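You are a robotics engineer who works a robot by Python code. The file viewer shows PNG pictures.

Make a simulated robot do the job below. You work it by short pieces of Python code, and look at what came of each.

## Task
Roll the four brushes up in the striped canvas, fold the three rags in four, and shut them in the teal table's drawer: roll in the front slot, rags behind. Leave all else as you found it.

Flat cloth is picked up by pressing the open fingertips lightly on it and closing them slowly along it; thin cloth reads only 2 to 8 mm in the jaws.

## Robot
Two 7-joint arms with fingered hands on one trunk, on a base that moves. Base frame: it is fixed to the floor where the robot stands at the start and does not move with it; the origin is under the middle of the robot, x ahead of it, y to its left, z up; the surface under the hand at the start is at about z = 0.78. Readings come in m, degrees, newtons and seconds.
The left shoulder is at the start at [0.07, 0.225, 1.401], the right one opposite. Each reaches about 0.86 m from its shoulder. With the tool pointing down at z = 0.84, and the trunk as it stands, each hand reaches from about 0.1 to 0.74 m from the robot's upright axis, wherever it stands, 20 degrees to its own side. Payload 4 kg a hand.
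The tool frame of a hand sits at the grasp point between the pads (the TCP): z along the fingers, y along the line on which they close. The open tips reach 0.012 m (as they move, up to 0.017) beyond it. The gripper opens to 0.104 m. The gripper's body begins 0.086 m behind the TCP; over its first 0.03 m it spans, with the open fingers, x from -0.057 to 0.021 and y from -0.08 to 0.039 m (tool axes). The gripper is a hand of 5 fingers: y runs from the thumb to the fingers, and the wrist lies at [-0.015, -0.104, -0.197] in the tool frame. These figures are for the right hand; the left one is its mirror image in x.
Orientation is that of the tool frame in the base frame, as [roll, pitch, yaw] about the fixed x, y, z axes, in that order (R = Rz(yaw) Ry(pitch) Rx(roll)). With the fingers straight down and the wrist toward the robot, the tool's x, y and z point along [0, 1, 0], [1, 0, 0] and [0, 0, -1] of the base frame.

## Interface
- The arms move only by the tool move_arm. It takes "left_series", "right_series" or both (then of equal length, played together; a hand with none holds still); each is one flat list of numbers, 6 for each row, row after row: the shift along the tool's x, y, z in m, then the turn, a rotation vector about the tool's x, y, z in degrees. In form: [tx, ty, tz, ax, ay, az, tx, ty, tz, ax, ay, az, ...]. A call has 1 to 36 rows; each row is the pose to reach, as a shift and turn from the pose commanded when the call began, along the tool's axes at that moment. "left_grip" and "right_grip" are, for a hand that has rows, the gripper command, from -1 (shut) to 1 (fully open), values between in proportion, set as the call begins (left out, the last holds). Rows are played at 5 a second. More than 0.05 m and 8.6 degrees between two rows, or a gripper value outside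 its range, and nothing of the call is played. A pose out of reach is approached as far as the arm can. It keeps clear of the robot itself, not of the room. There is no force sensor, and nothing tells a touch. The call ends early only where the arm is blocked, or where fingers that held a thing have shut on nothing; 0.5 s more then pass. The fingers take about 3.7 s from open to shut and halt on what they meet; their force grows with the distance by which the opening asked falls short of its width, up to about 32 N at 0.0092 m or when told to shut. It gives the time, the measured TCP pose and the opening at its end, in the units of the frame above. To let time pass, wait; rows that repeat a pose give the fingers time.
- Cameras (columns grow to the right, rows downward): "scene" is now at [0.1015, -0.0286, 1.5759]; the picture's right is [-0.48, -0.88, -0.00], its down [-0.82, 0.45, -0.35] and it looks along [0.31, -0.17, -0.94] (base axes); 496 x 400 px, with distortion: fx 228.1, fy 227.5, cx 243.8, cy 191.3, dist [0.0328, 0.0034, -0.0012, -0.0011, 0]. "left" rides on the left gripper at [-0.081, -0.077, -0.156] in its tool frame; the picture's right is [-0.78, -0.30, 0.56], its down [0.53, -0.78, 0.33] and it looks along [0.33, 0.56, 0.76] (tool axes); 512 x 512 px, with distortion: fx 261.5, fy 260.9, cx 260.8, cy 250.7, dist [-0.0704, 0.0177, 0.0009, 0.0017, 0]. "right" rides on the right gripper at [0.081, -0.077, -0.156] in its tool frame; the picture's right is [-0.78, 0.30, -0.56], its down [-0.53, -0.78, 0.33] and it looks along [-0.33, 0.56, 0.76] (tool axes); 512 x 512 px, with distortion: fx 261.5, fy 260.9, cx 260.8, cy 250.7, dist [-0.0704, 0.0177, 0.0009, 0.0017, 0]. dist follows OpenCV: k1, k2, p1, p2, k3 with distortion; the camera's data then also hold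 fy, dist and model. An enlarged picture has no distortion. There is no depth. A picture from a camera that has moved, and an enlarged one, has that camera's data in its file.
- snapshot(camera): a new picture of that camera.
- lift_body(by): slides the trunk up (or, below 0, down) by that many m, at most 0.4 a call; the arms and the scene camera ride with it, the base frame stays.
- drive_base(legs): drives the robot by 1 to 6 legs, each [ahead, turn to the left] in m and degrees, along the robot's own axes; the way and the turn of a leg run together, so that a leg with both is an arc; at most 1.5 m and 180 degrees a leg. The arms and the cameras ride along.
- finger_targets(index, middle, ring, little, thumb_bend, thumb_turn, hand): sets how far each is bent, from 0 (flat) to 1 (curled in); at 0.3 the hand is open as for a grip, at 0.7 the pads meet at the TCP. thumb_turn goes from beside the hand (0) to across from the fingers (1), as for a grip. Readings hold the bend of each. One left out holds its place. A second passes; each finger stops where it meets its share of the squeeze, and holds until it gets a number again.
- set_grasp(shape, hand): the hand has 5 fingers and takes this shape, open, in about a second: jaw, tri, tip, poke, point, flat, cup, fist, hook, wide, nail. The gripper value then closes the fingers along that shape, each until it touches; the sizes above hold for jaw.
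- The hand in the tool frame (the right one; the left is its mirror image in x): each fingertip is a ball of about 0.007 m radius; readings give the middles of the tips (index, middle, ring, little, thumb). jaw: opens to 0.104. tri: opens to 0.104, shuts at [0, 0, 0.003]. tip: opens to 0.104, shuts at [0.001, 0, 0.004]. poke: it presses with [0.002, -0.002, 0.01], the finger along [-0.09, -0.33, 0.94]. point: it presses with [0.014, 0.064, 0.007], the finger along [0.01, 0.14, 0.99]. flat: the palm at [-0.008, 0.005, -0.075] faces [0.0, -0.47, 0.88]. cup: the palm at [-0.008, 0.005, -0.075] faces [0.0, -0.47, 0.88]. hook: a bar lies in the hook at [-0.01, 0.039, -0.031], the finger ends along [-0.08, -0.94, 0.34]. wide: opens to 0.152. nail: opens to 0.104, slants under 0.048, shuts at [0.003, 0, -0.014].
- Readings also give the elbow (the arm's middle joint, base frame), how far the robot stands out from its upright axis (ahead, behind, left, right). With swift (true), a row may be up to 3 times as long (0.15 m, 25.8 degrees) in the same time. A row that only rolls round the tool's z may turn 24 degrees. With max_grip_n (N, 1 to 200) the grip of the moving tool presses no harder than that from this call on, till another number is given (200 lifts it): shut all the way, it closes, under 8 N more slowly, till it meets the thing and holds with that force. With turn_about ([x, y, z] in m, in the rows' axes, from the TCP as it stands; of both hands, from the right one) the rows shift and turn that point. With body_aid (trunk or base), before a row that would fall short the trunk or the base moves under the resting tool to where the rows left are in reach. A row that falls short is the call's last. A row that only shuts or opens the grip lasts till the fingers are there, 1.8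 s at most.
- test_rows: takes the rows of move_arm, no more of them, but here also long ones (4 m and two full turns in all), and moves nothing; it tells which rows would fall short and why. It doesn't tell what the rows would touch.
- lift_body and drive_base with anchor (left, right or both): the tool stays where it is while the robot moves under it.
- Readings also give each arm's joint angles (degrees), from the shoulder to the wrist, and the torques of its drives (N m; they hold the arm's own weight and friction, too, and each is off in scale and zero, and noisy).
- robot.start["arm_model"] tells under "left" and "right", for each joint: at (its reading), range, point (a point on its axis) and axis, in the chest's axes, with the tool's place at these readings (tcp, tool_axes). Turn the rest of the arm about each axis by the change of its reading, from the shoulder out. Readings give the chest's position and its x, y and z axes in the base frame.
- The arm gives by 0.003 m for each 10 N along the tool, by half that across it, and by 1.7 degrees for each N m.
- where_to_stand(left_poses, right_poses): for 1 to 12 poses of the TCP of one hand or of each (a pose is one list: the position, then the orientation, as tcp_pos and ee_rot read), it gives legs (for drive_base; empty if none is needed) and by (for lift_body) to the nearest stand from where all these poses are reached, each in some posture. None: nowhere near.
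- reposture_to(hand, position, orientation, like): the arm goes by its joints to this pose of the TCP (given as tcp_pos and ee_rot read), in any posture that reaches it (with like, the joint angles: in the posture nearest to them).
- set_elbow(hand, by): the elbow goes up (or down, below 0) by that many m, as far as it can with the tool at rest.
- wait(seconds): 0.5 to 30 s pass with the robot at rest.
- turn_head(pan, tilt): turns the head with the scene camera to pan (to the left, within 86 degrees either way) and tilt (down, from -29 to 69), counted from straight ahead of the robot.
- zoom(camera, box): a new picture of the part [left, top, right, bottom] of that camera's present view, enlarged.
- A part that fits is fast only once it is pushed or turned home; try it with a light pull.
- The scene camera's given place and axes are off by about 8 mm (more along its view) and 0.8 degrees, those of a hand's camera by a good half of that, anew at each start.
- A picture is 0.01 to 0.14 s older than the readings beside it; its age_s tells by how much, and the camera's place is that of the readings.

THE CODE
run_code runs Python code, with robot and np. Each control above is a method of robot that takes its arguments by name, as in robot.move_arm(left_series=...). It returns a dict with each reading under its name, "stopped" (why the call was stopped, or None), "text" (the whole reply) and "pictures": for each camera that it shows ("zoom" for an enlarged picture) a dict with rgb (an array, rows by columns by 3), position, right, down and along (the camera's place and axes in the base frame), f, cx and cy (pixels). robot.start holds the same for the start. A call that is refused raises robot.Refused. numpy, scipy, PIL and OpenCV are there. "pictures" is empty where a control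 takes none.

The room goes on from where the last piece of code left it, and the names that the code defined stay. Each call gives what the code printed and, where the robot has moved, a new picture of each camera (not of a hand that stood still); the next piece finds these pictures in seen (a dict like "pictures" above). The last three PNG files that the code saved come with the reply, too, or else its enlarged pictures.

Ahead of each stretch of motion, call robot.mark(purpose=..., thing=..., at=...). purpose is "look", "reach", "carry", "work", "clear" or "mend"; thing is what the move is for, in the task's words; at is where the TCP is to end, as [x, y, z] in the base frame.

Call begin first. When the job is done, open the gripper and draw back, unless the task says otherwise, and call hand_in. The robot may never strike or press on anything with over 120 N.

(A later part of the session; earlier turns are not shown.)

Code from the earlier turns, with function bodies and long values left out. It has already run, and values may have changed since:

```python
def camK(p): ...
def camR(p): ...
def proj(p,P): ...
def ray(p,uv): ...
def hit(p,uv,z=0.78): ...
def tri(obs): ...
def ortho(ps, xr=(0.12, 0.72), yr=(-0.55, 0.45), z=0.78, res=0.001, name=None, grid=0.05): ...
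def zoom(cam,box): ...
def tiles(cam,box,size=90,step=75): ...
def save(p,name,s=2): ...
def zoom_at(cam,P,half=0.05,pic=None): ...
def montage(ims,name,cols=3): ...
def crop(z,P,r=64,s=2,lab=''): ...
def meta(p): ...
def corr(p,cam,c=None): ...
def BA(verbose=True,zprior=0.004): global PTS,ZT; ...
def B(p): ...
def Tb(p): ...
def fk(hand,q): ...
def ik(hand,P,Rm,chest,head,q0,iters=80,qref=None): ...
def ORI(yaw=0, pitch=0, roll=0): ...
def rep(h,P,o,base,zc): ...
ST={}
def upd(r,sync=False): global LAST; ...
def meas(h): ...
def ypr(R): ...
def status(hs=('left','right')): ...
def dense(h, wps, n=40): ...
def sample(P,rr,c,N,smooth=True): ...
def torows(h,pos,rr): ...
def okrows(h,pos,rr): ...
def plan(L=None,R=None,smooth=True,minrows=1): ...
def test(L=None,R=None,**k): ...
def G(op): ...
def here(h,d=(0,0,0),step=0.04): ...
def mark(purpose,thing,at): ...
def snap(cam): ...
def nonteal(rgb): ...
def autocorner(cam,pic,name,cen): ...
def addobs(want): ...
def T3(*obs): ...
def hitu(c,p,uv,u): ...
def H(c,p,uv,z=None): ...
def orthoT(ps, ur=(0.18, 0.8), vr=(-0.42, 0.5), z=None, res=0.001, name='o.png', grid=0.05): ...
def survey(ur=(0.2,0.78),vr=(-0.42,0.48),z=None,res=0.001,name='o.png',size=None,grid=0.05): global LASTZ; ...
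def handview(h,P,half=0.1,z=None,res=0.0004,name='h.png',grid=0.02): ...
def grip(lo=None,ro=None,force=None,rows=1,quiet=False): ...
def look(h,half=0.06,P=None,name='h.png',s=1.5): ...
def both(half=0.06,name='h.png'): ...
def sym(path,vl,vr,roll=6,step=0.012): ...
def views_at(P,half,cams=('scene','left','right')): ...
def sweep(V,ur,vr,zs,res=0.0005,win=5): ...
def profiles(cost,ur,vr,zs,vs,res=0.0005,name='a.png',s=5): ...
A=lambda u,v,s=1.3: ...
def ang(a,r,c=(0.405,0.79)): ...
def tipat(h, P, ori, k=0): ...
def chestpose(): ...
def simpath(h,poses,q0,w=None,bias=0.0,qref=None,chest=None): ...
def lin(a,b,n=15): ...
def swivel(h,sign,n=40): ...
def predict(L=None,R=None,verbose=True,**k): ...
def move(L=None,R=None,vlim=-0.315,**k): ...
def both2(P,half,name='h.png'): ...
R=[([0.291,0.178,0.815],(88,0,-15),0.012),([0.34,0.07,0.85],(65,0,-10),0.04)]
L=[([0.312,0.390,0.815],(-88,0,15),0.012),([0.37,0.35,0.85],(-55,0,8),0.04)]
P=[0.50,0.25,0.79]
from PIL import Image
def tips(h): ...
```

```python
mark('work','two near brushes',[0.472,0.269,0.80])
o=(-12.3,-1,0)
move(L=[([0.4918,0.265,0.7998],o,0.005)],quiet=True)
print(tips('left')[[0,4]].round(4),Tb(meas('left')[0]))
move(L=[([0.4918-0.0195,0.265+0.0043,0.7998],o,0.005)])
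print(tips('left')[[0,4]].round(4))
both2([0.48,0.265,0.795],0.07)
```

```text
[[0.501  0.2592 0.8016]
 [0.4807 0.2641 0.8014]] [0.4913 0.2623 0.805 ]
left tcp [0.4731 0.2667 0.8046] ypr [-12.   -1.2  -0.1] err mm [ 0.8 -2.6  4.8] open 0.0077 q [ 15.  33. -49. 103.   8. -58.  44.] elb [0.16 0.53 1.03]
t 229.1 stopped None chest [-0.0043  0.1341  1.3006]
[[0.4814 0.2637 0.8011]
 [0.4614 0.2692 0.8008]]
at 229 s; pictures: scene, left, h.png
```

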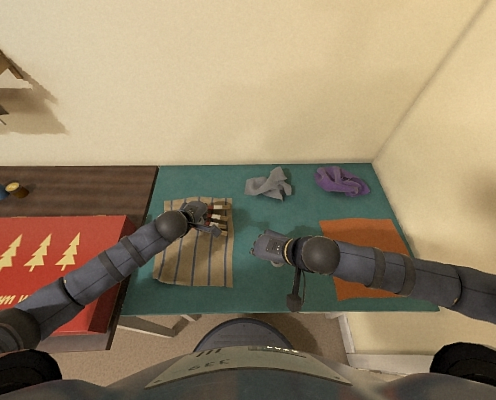

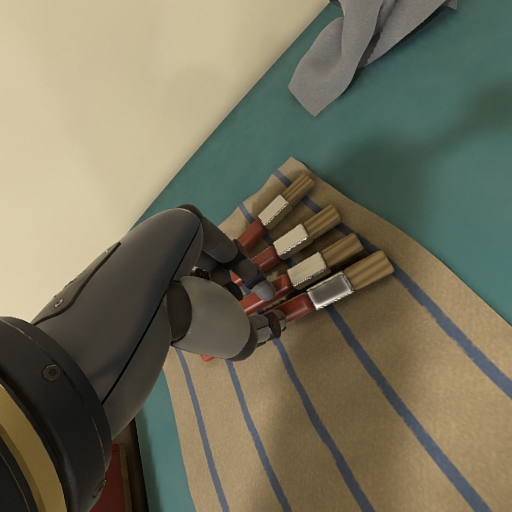

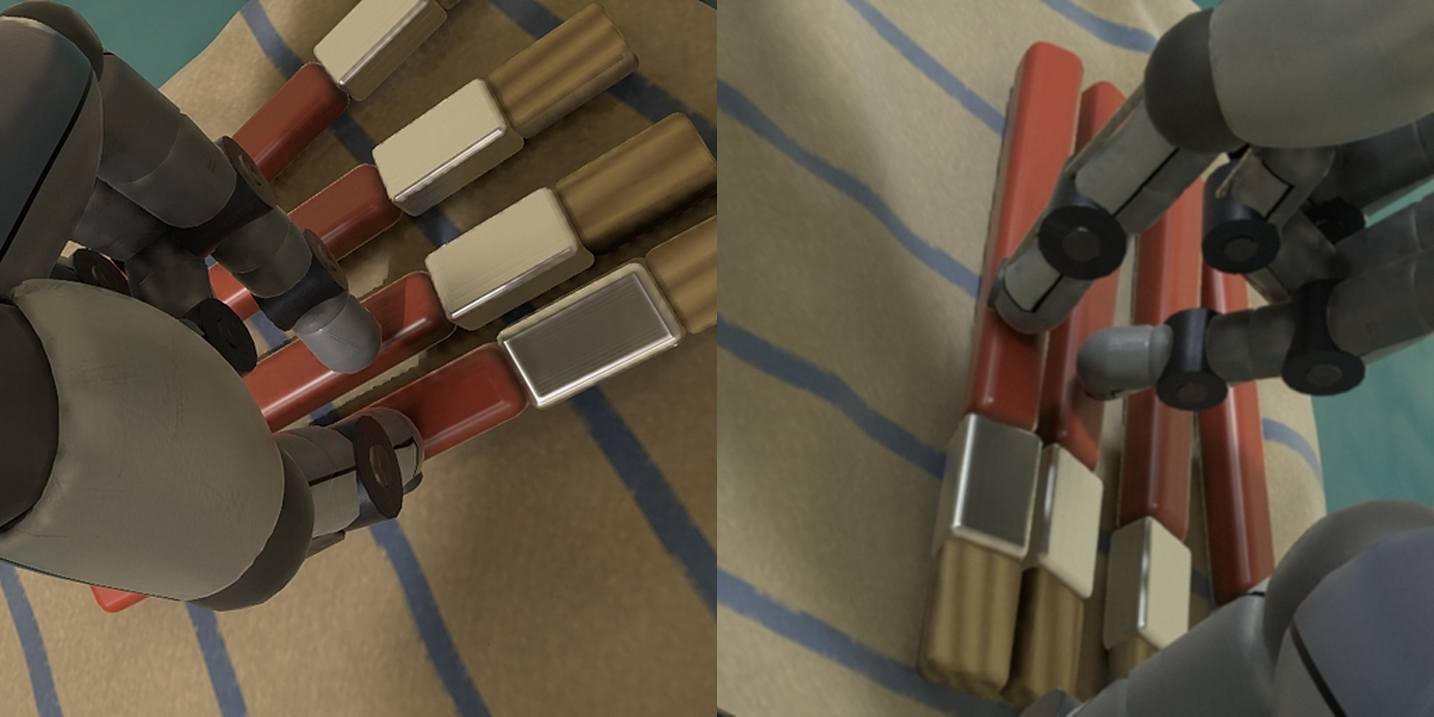

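```python
o=(-12.3,-1,0)
move(L=[([0.4723-0.009,0.2693+0.002,0.8025],o,0.004),([0.4723-0.011,0.2693+0.002,0.808],o,0.006),([0.485,0.268,0.835],(-8,0,0),0.015)],quiet=True)
upd(robot.set_grasp(shape='jaw',hand='left'))
status(('left',))
P=[0.50,0.26,0.788]
handview('left',P,0.1,res=0.0003,name='a.png');handview('right',P,0.1,res=0.0003,name='b.png')
survey((0.40,0.60),(0.16,0.36),z=0.788,res=0.0003,grid=0.02)
montage([np.array(Image.open(n).convert('RGB')) for n in('a.png','b.png','o.png')],'h.png',3)
```

```text
left tcp [0.4849 0.2659 0.8348] ypr [-8.   0.2 -0.2] err mm [-0.1 -2.1 -0.2] open 0.0961 q [ 18.  32. -48. 105.  10. -66.  46.] elb [0.17 0.52 1.03]
t 232.1 stopped None chest [-0.003   0.1344  1.3013]
at 236 s; pictures: scene, left, a.png, b.png, o.png
```

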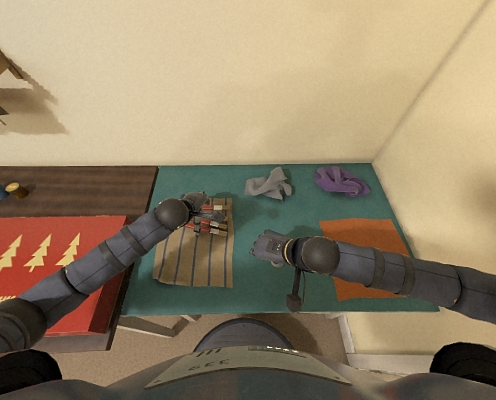

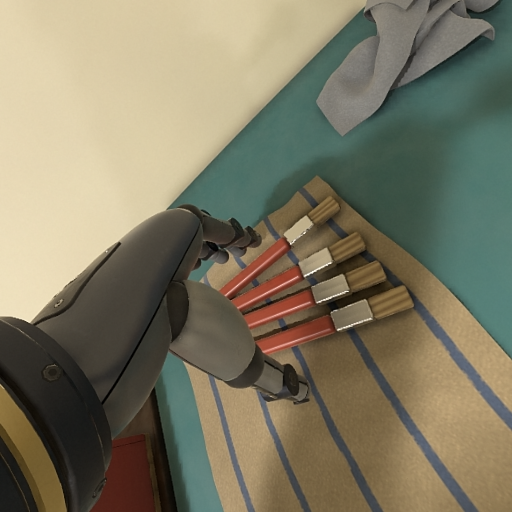

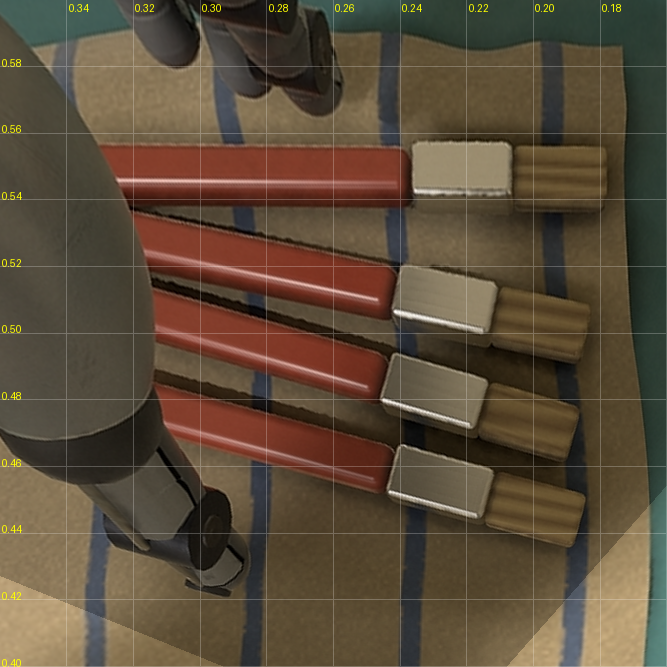

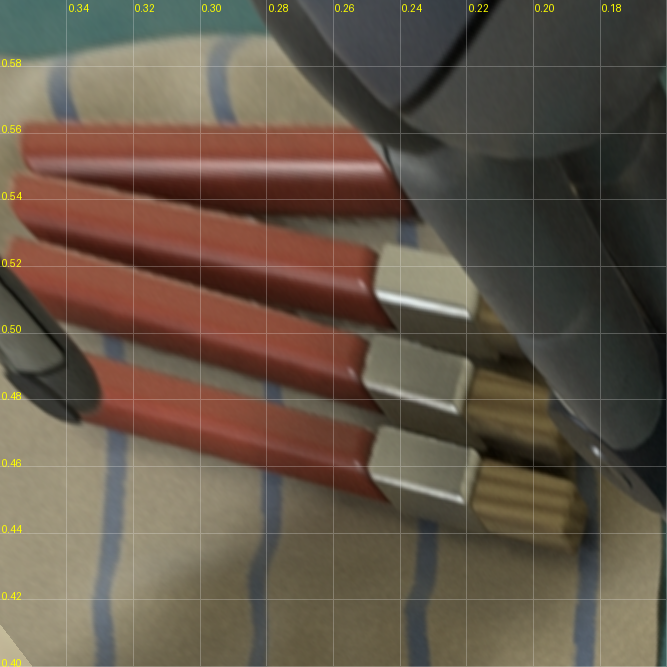

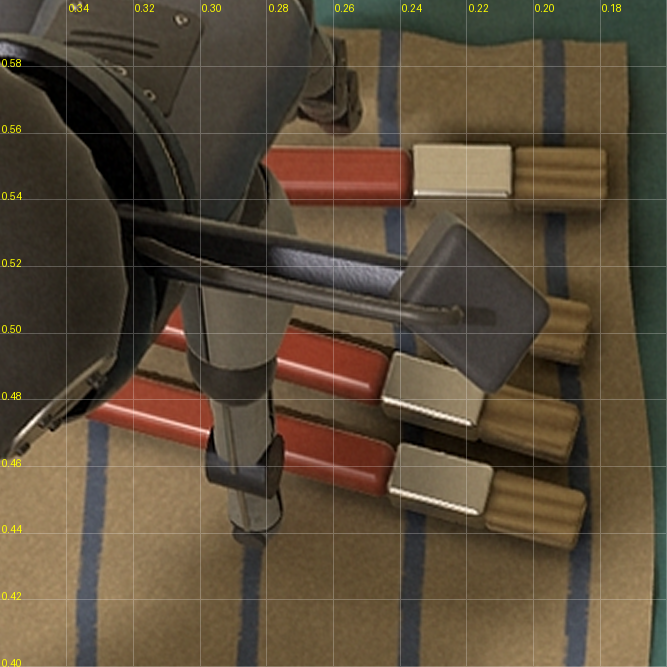

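```python
mark('reach','two far brushes',[0.5345,0.253,0.795])
o=(-6,0,0)
move(L=[([0.5345,0.2545,0.812],o,0.012)],lo=0.05,minrows=7,quiet=True)
print(tips('left').round(4),ST['left_opening'])
both2([0.525,0.255,0.795],0.06)
```

```text
[[0.5654 0.2432 0.8074]
 [0.5674 0.2604 0.8069]
 [0.5702 0.2762 0.8114]
 [0.5732 0.2918 0.8228]
 [0.5008 0.2563 0.8084]] 0.0496
at 239 s; pictures: scene, left, h.png
```

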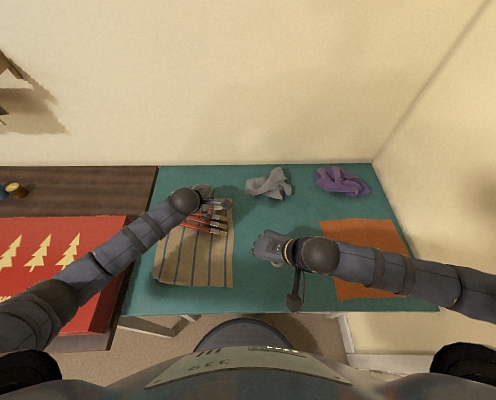

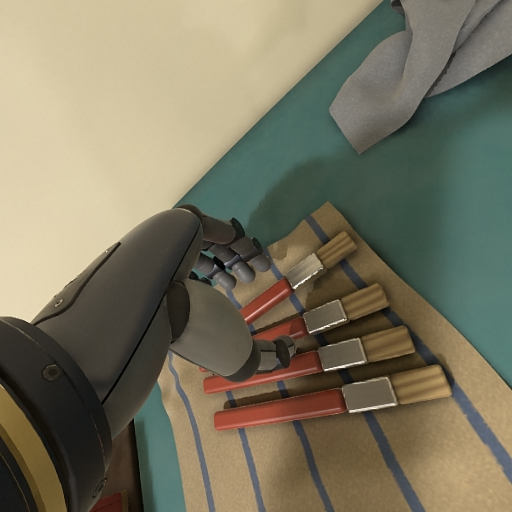

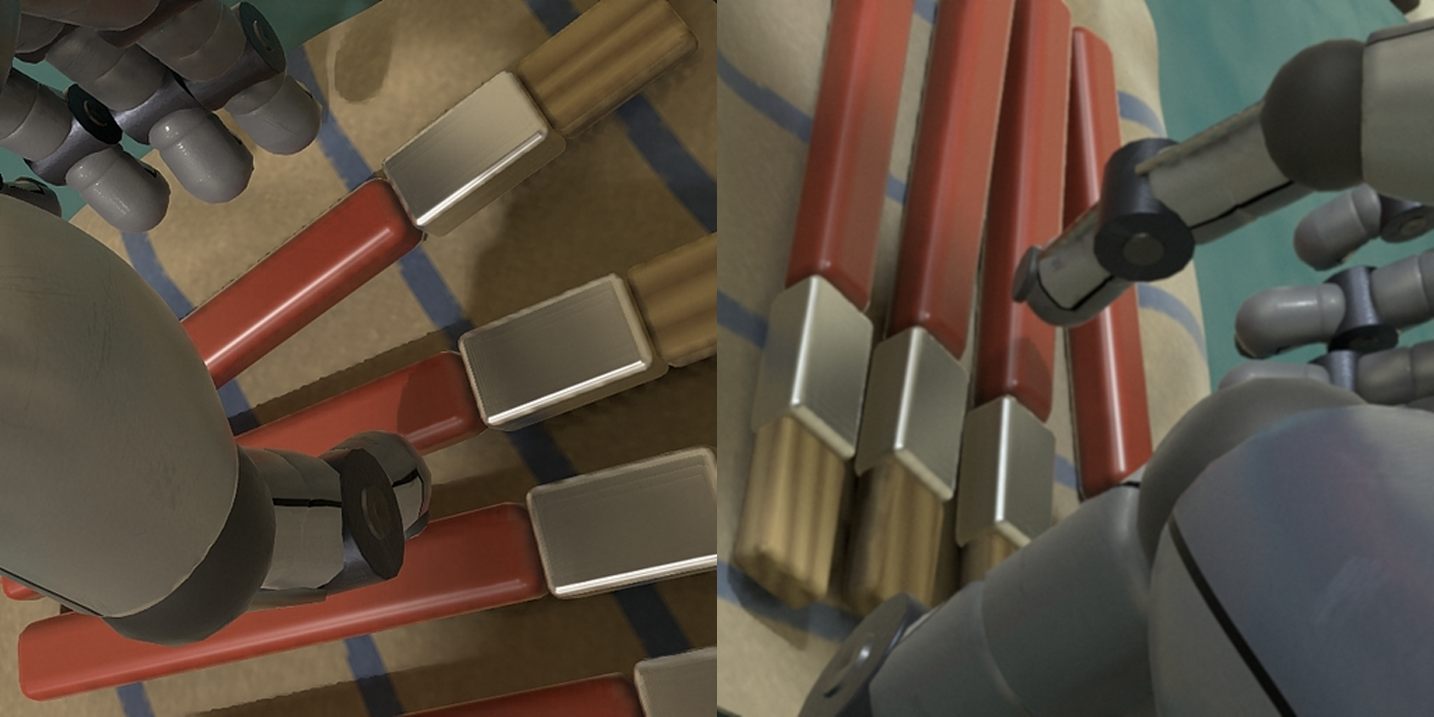

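```python
move(L=[([0.537,0.2545,0.7955],o,0.005)],quiet=False)
print(tips('left').round(4))
both2([0.525,0.255,0.79],0.06)
```

```text
left tcp [0.5362 0.253  0.7953] ypr [-5.8  0.1  0. ] err mm [-0.8 -1.5 -0.2] open 0.0496 q [ 23.  24. -49.  89.   8. -59.  44.] elb [0.2  0.48 1.02]
t 240.7 stopped None chest [-0.003   0.1344  1.3013]
[[0.5675 0.2437 0.7911]
 [0.5693 0.2609 0.7907]
 [0.572  0.2767 0.7952]
 [0.5749 0.2923 0.8066]
 [0.5028 0.2563 0.7922]]
at 241 s; pictures: scene, left, h.png
```

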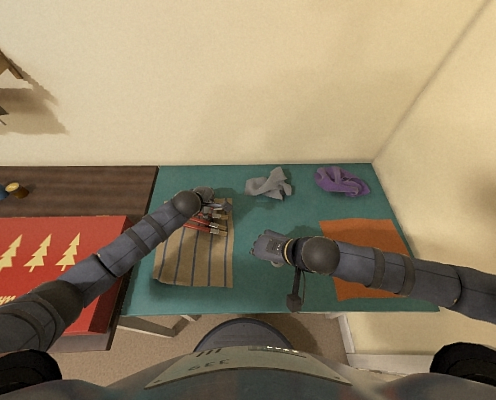

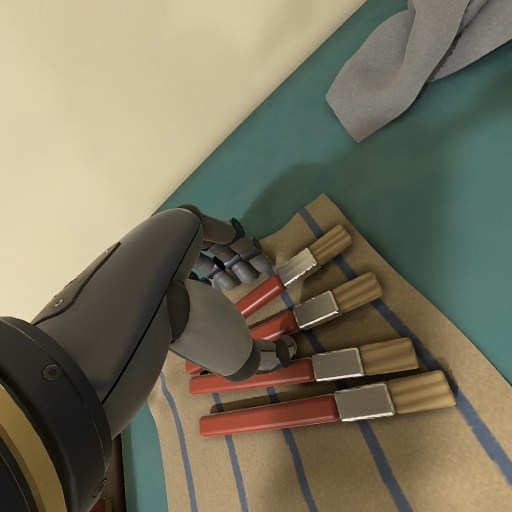

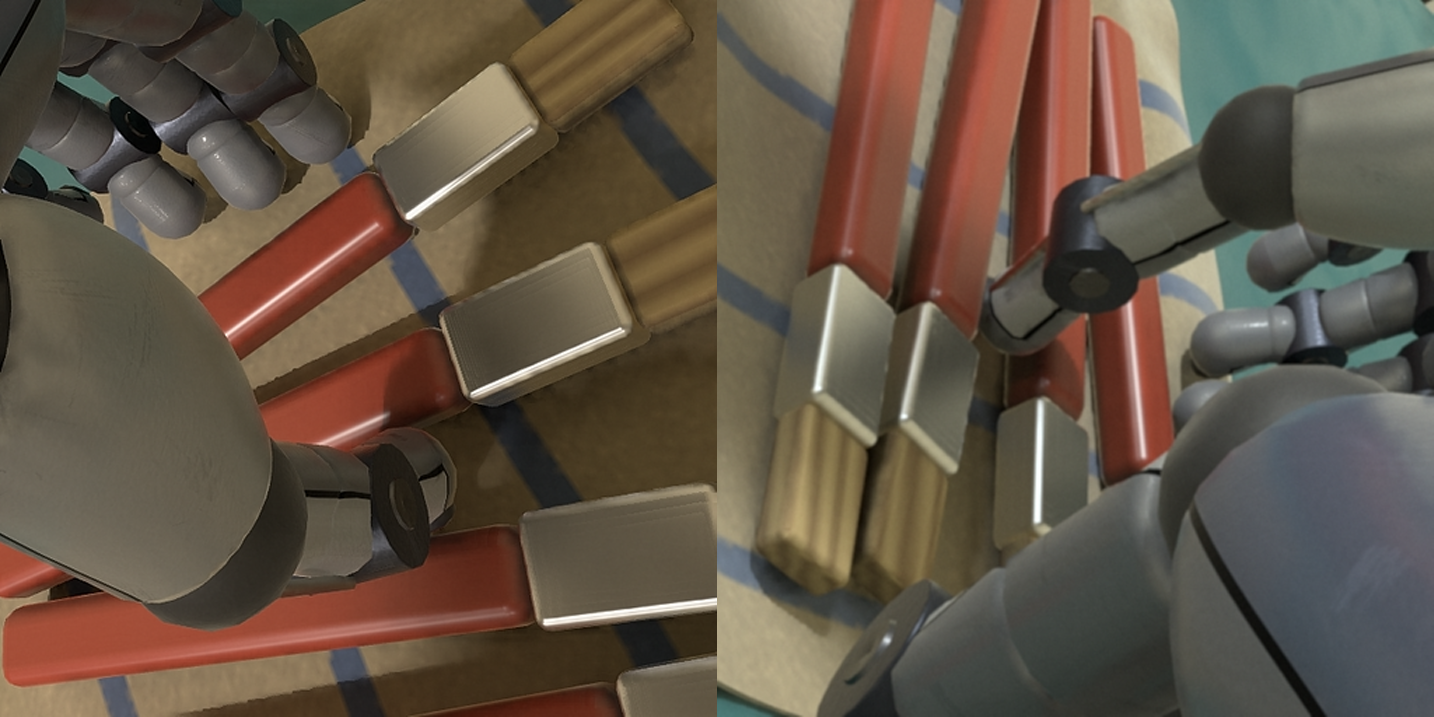

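```python
grip(lo=0.0,force=8)
print(tips('left').round(4))
both2([0.535,0.255,0.79],0.07)
```

```text
left open 0.0223 err [-0.7 -1.5 -0.3] tips [[-6.3, 18.8, 4.1], [11.1, 18.2, 4.2], [27.1, 15.4, 0.7], [43.4, 14.4, -12.2], [-1.8, -21.7, 2.5]] t 245.8
[[0.5544 0.2448 0.7911]
 [0.5556 0.2622 0.791 ]
 [0.5544 0.2784 0.7945]
 [0.5551 0.2947 0.8074]
 [0.5146 0.2534 0.7927]]
at 248 s; pictures: scene, left, h.png
```

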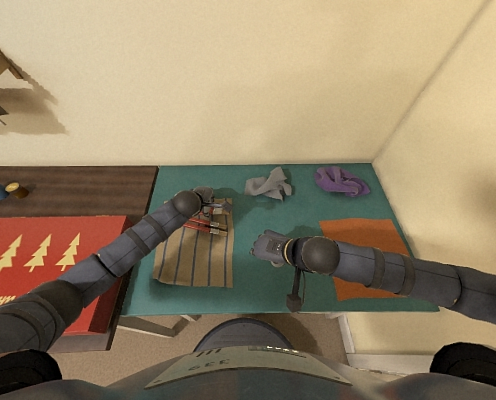

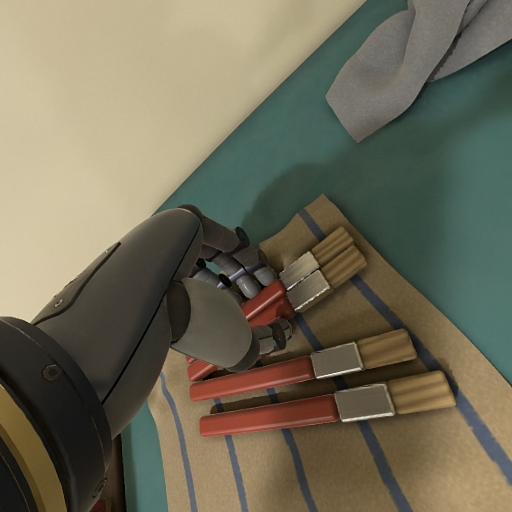

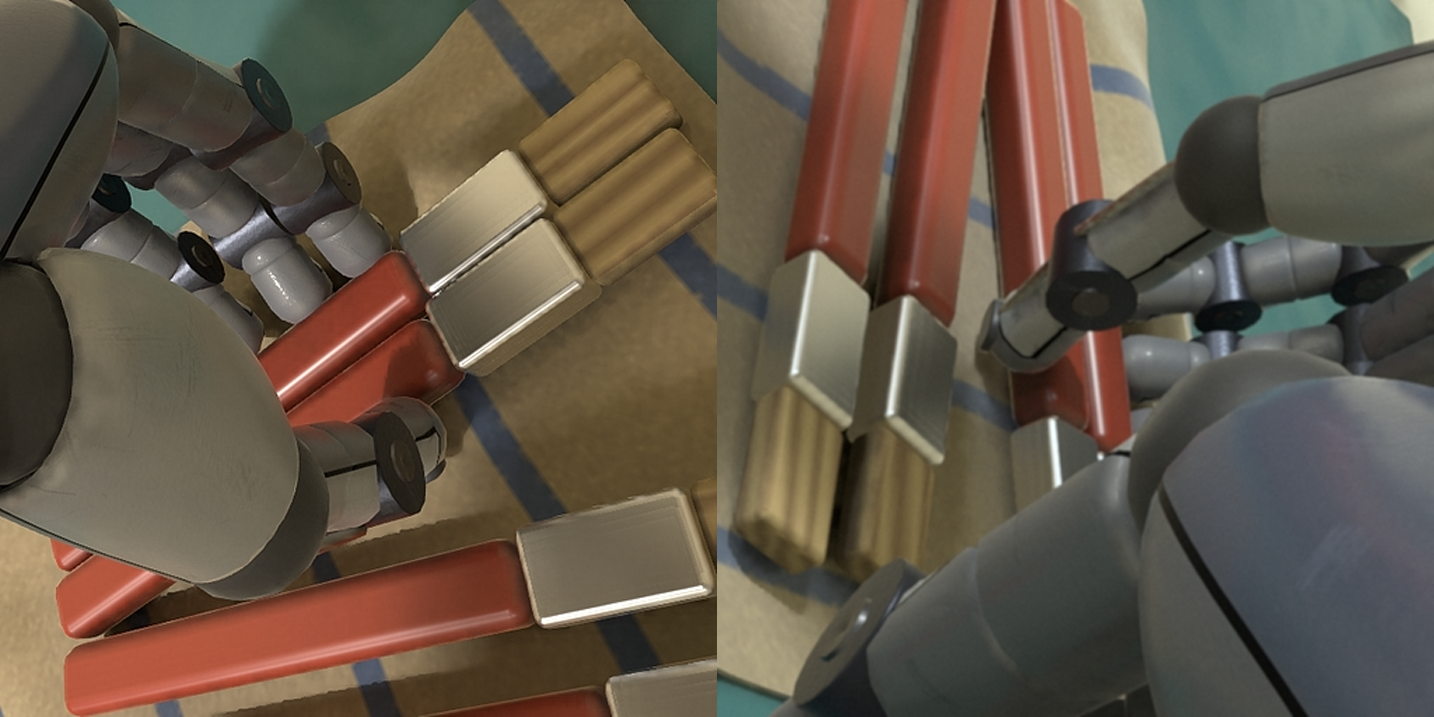

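```python
mark('carry','first pair of brushes',[0.379,0.279,0.797])
move(L=[([0.537,0.2545,0.812],o,0.008),([0.52,0.258,0.826],o,0.02),([0.42,0.275,0.826],(-5,0,0),0.025),([0.379,0.279,0.808],(-5,0,0),0.012)])
print(tips('left').round(4))
P=[0.38,0.28,0.80]
handview('left',P,0.13,res=0.0004,name='a.png');handview('right',P,0.13,res=0.0004,name='b.png')
montage([np.array(Image.open(n).convert('RGB')) for n in('a.png','b.png')],'h.png',2)
```

```text
left tcp [0.3798 0.2775 0.8087] ypr [-5.2 -0.  -0.1] err mm [ 0.8 -1.5  0.7] open 0.0223 q [  2.  38. -49. 118.  -5. -66.  56.] elb [0.09 0.55 1.03]
t 252.9 stopped None chest [-0.0031  0.1344  1.301 ]
[[0.3979 0.2695 0.8046]
 [0.3989 0.2869 0.8045]
 [0.3976 0.303  0.808 ]
 [0.3981 0.3194 0.8208]
 [0.3591 0.2781 0.8052]]
at 256 s; pictures: scene, left, a.png, b.png, h.png
```

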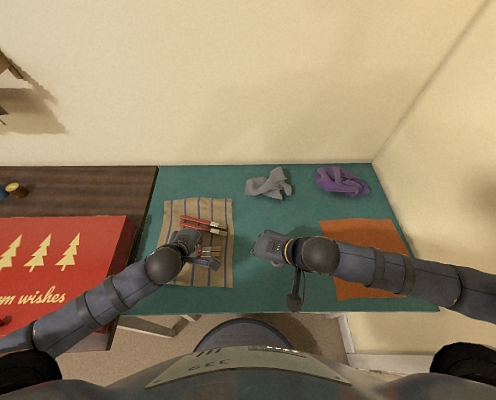

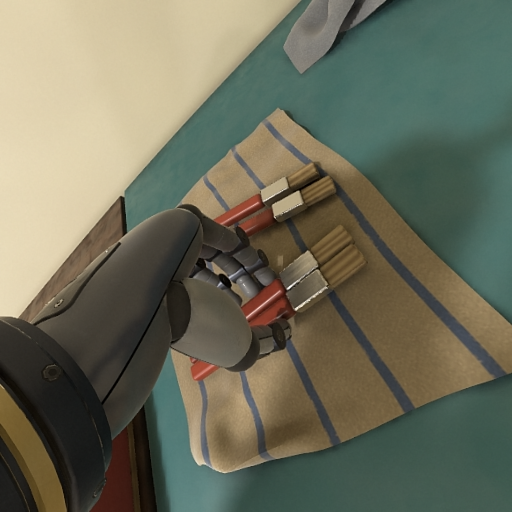

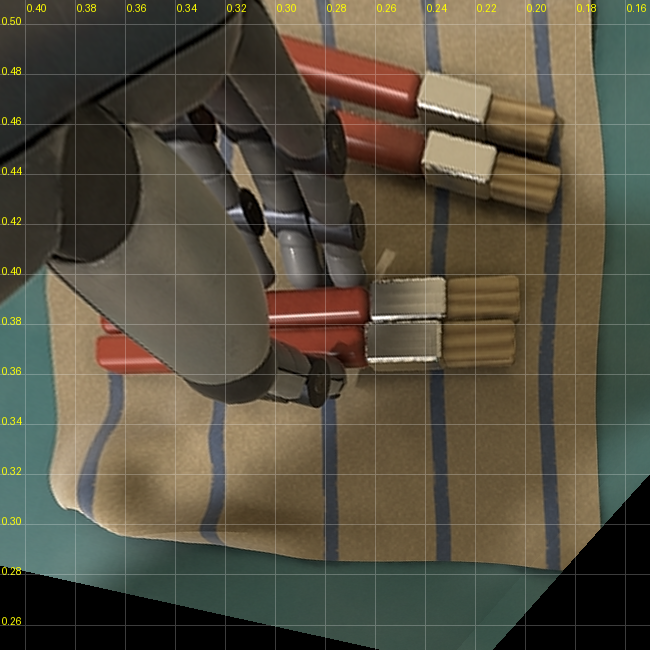

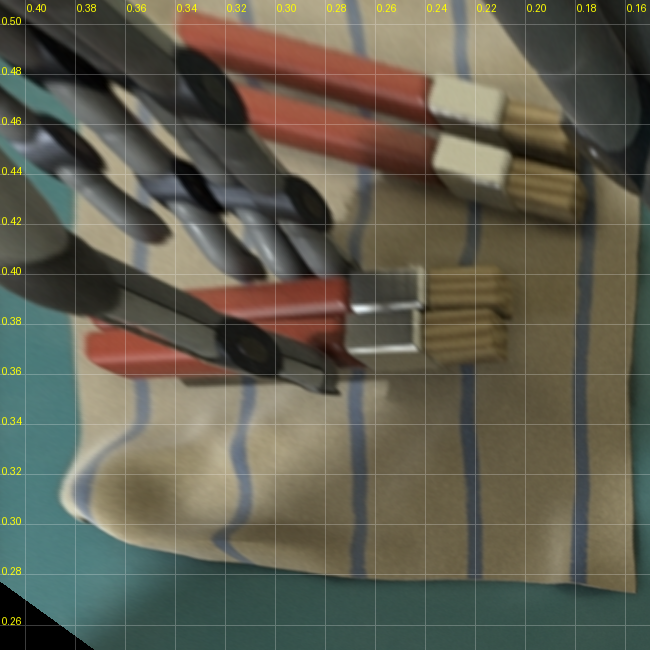

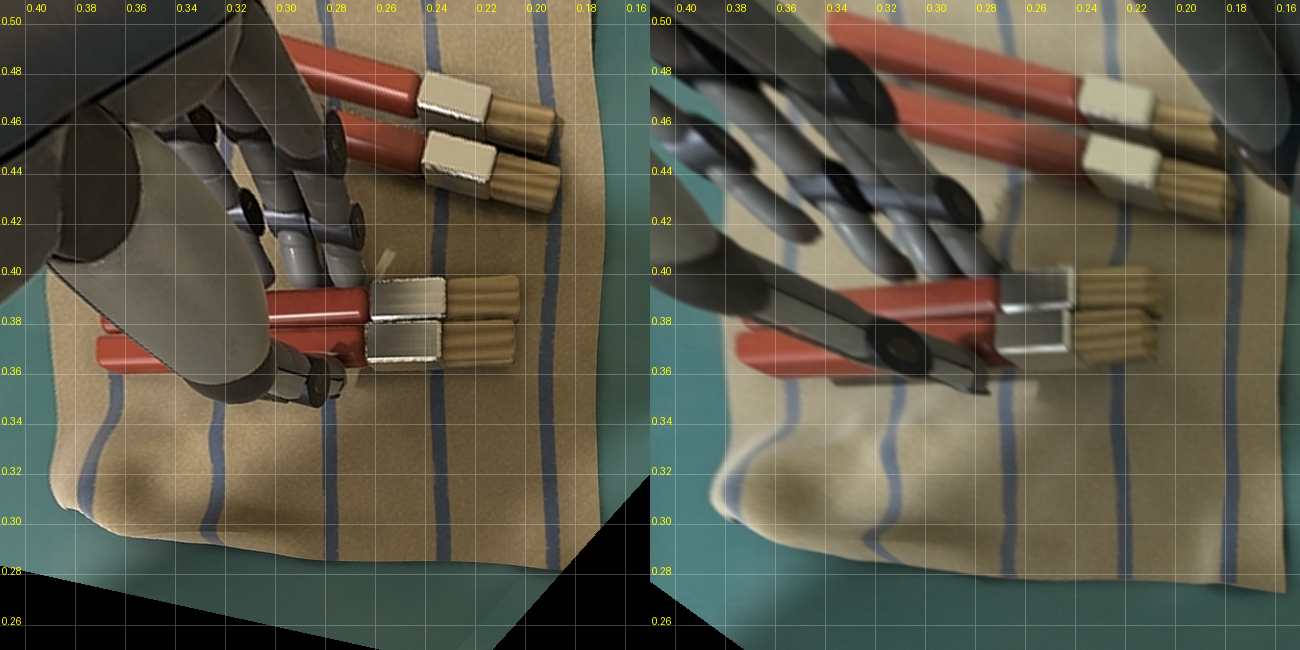

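```python
o=(-6.5,0,0)
move(L=[([0.378,0.279,0.7953],o,0.005)],quiet=True)
mark('clear','first pair of brushes',[0.378,0.279,0.82])
grip(lo=0.04,quiet=True)
mark('reach','second pair of brushes',[0.474,0.256,0.795])
move(L=[([0.378,0.279,0.818],o,0.012),([0.42,0.27,0.828],(-12,0,0),0.03),([0.474,0.256,0.816],(-16,0,0),0.02)],lo=0.054)
print(tips('left').round(4))
P=[0.43,0.27,0.788]
handview('left',P,0.12,res=0.0004,name='a.png');handview('right',P,0.12,res=0.0004,name='b.png')
montage([np.array(Image.open(n).convert('RGB')) for n in('a.png','b.png')],'h.png',2)
import os
os.remove('a.png');os.remove('b.png')
```

```text
left tcp [0.4743 0.2544 0.8166] ypr [-16.1   0.3   0. ] err mm [ 0.3 -1.6  0.6] open 0.0518 q [ 19.  33. -51. 104.  12. -59.  40.] elb [0.17 0.53 1.04]
t 263.1 stopped None chest [-0.0031  0.1345  1.3014]
[[0.5058 0.2398 0.8121]
 [0.51   0.2555 0.8129]
 [0.5151 0.2719 0.8166]
 [0.5206 0.2858 0.8282]
 [0.4418 0.264  0.8131]]
at 263 s; pictures: scene, left, h.png
```

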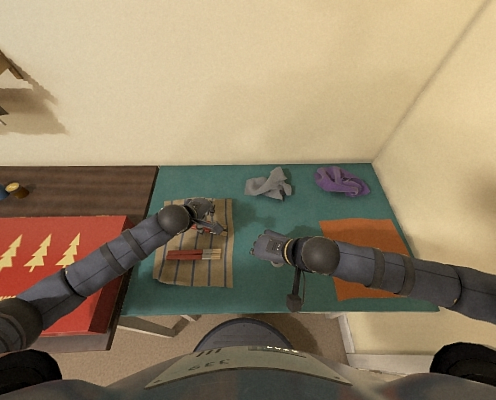

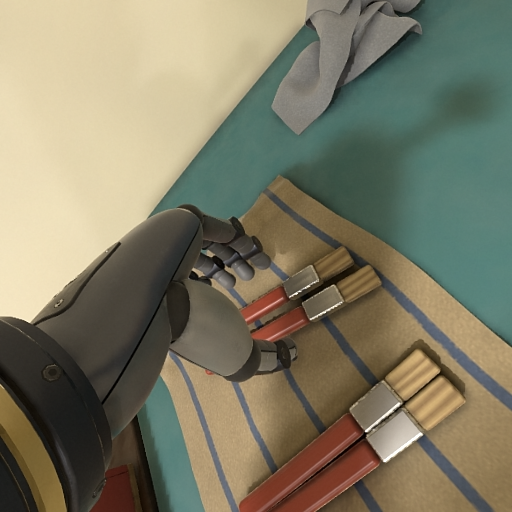

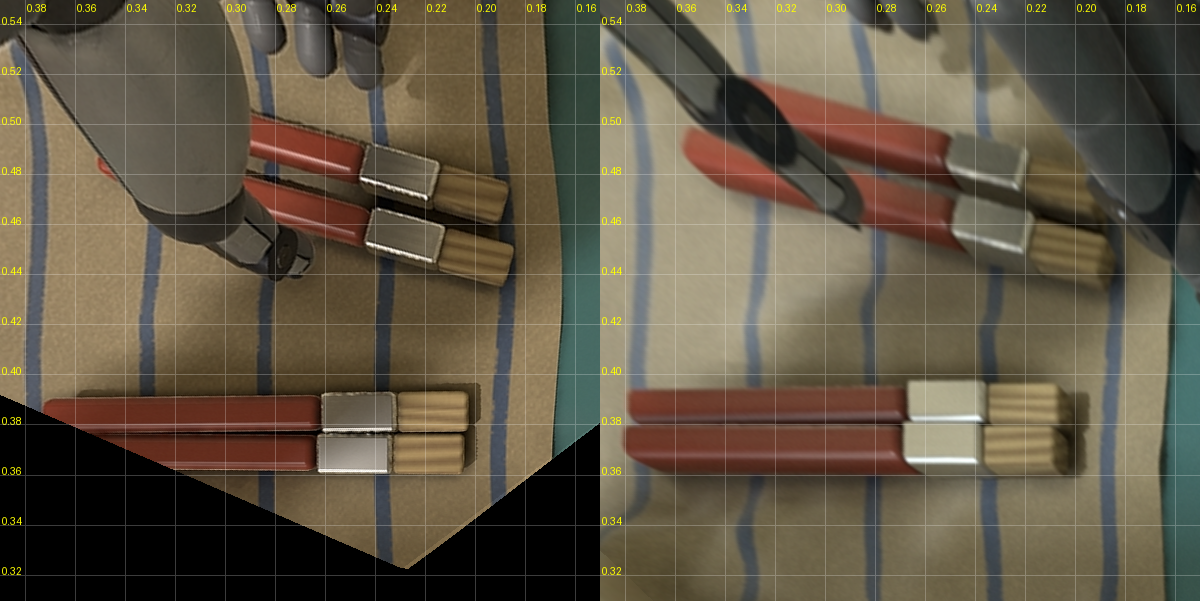

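```python
o=(-16,0,0)
move(L=[([0.476,0.260,0.7953],o,0.008)],quiet=True)
grip(lo=0.0,force=8)
mark('carry','second pair of brushes',[0.377,0.279,0.81])
move(L=[([0.476,0.260,0.812],o,0.008),([0.46,0.264,0.826],o,0.02),([0.40,0.277,0.828],(-4,0,0),0.025),([0.377,0.279,0.819],(-3,0,0),0.01)])
print(tips('left').round(4))
def two(P,half,res=0.0004,name='h.png'):
    handview('left',P,half,res=res,name='a.png');handview('right',P,half,res=res,name='b.png')
    ims=[np.array(Image.open(n).convert('RGB')) for n in('a.png','b.png')];os.remove('a.png');os.remove('b.png');montage(ims,name,2)
two([0.38,0.28,0.811],0.11)
both2([0.377,0.25,0.80],0.06,'g.png')
```

```text
left open 0.0229 err [ 0.1 -1.1  0.4] tips [[-5.7, 19.8, 4.0], [10.8, 19.2, 4.0], [26.4, 19.6, -0.2], [41.8, 15.4, -12.2], [0.4, -19.1, 3.3]] t 269.4
left tcp [0.3773 0.2772 0.819 ] ypr [-2.9  0.3 -0.2] err mm [ 0.3 -1.8  0. ] open 0.0229 q [  2.  37. -49. 120.  -5. -69.  58.] elb [0.09 0.55 1.03]
t 272.6 stopped None chest [-0.003   0.1343  1.3012]
[[0.3967 0.2705 0.8149]
 [0.397  0.287  0.8149]
 [0.3982 0.3026 0.819 ]
 [0.3948 0.3182 0.831 ]
 [0.3582 0.2786 0.8158]]
at 278 s; pictures: scene, left, h.png, g.png
```

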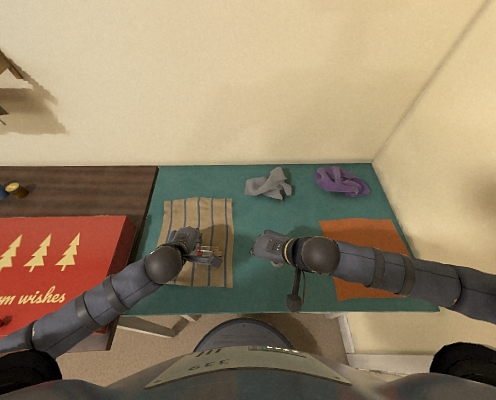

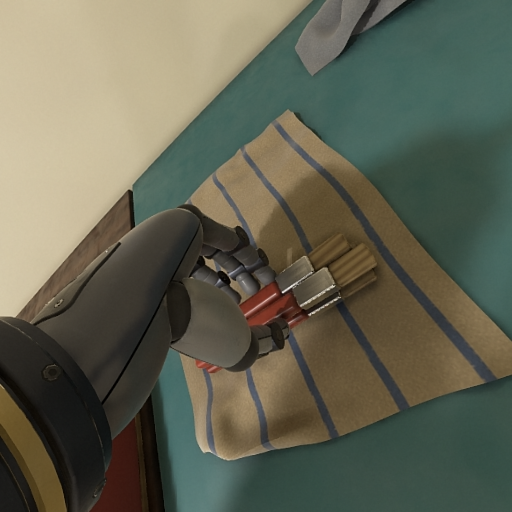

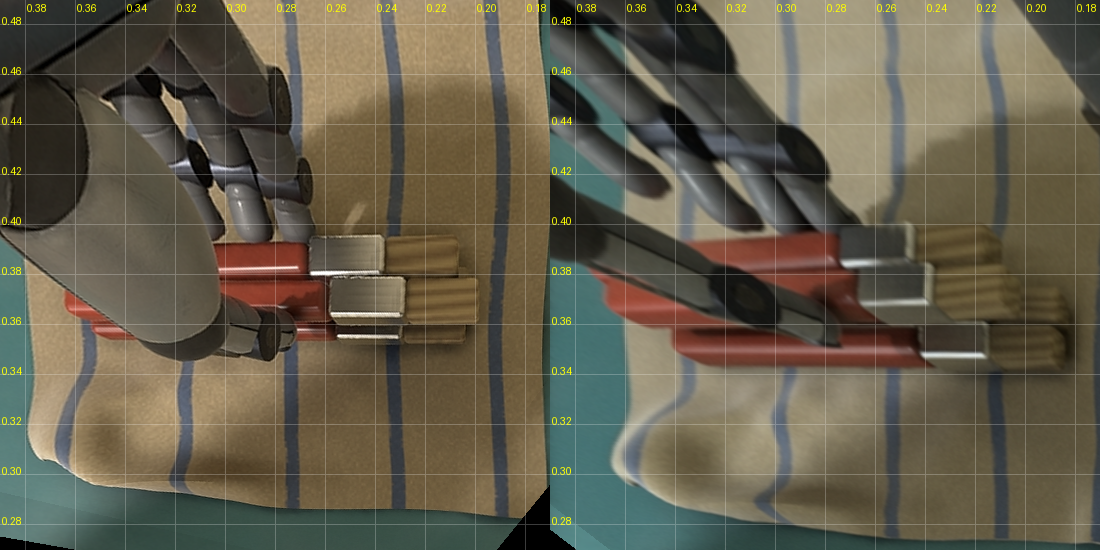

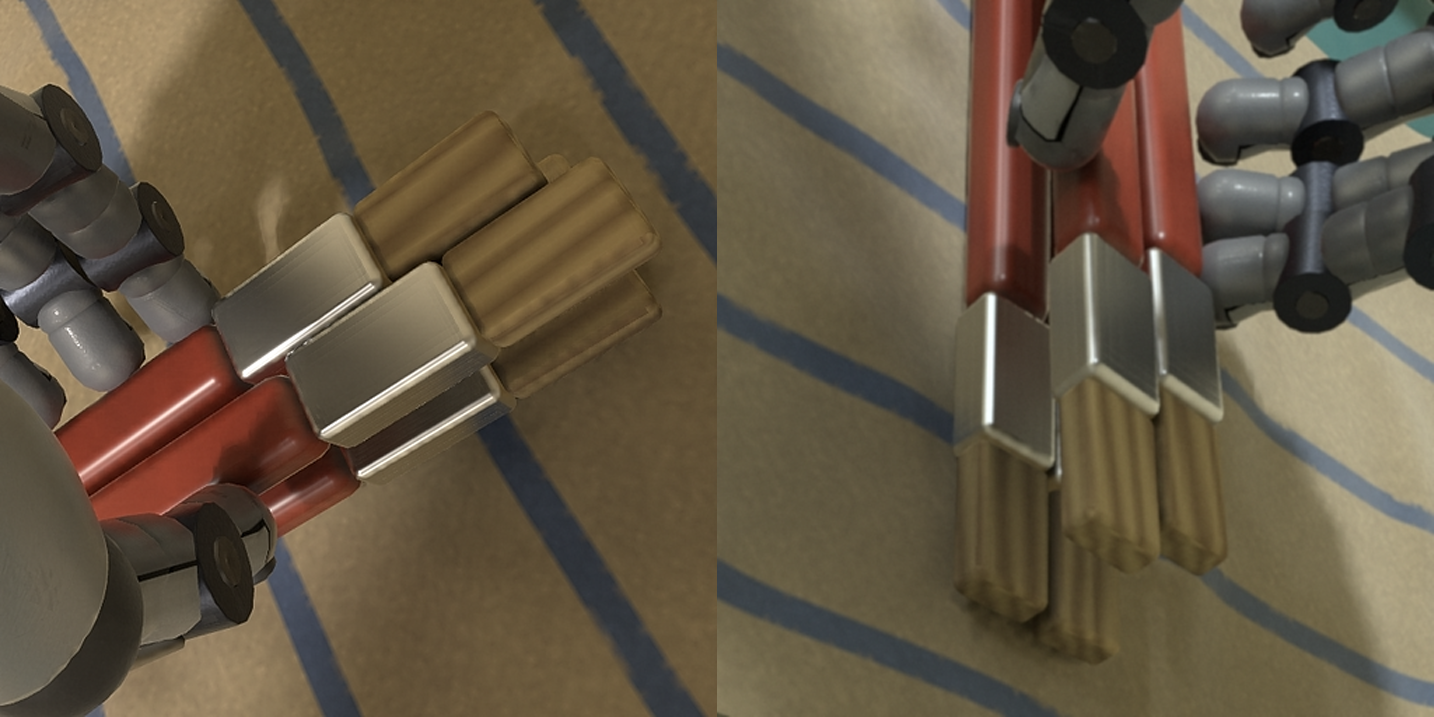

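```python
o=(-3,0,0)
move(L=[([0.377,0.279,0.8085],o,0.003)])
both2([0.377,0.25,0.80],0.06,'g.png')
```

```text
left tcp [0.3772 0.277  0.8092] ypr [-3.   0.3 -0.2] err mm [ 0.2 -2.   0.7] open 0.0232 q [  2.  37. -49. 118.  -6. -68.  58.] elb [0.09 0.55 1.03]
t 282.0 stopped None chest [-0.003   0.1343  1.3012]
at 284 s; pictures: scene, left, g.png
```

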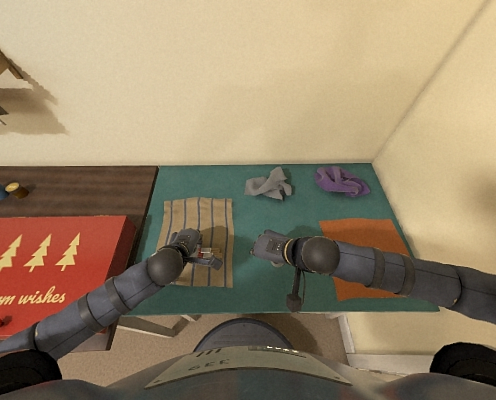

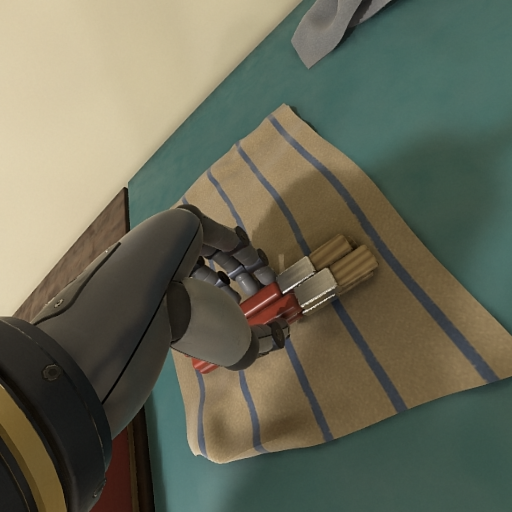

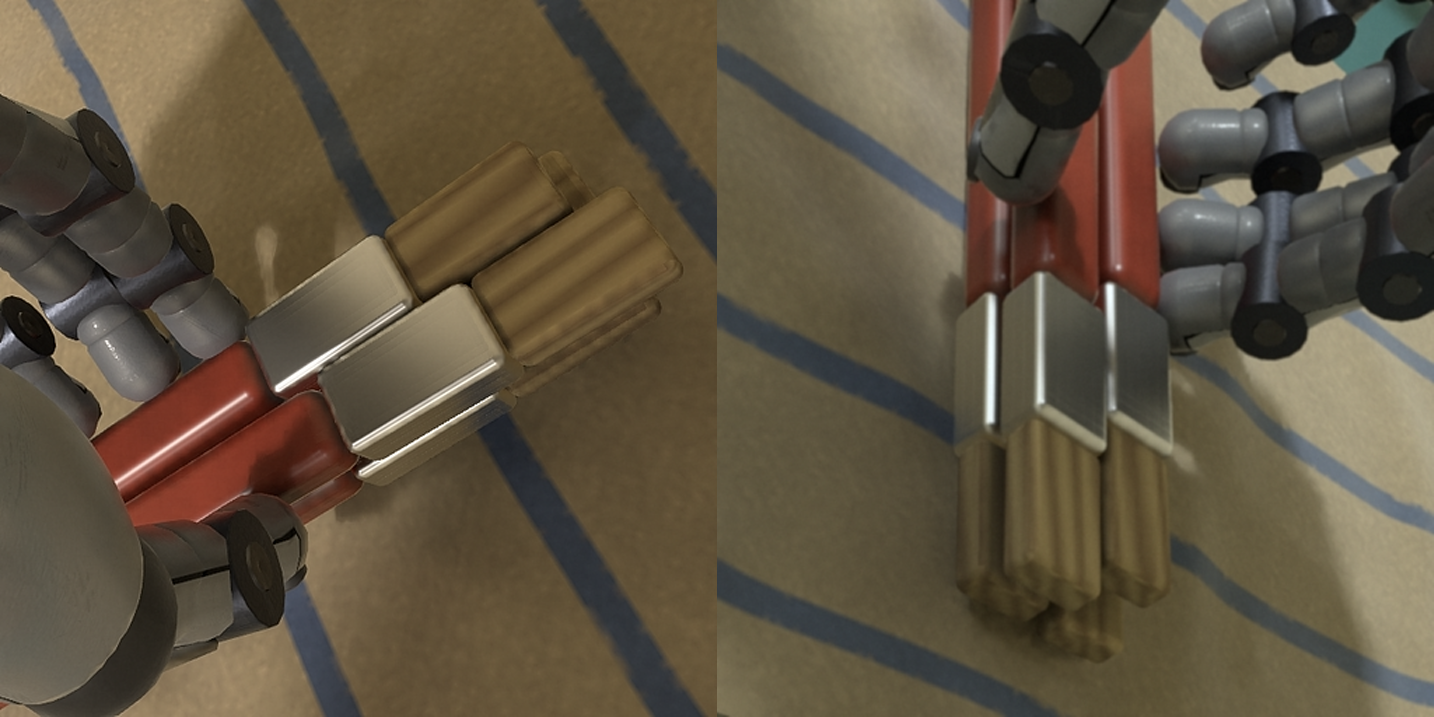

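```python
move(L=[([0.376,0.279,0.8075],o,0.003)])
mark('clear','second pair of brushes',[0.36,0.33,0.85])
grip(lo=0.036,quiet=True)
move(L=[([0.376,0.279,0.832],o,0.01),([0.34,0.35,0.85],(-45,0,8),0.03)])
survey((0.24,0.62),(0.13,0.45),z=0.79,res=0.0005,grid=0.02)
both2([0.35,0.29,0.79],0.14,'g.png')
```

```text
left tcp [0.3763 0.277  0.8083] ypr [-2.9  0.3 -0.1] err mm [ 0.3 -2.   0.8] open 0.0226 q [  1.  37. -49. 118.  -6. -67.  58.] elb [0.09 0.55 1.03]
t 287.3 stopped None chest [-0.0031  0.1343  1.3012]
left tcp [0.34   0.349  0.8509] ypr [-45.    0.    8.1] err mm [-0.  -1.   0.9] open 0.0341 q [  8.  67. -57. 127.  16. -39.  26.] elb [0.1  0.66 1.16]
t 291.1 stopped None chest [-0.0029  0.1343  1.3018]
at 291 s; pictures: scene, left, o.png, g.png
```

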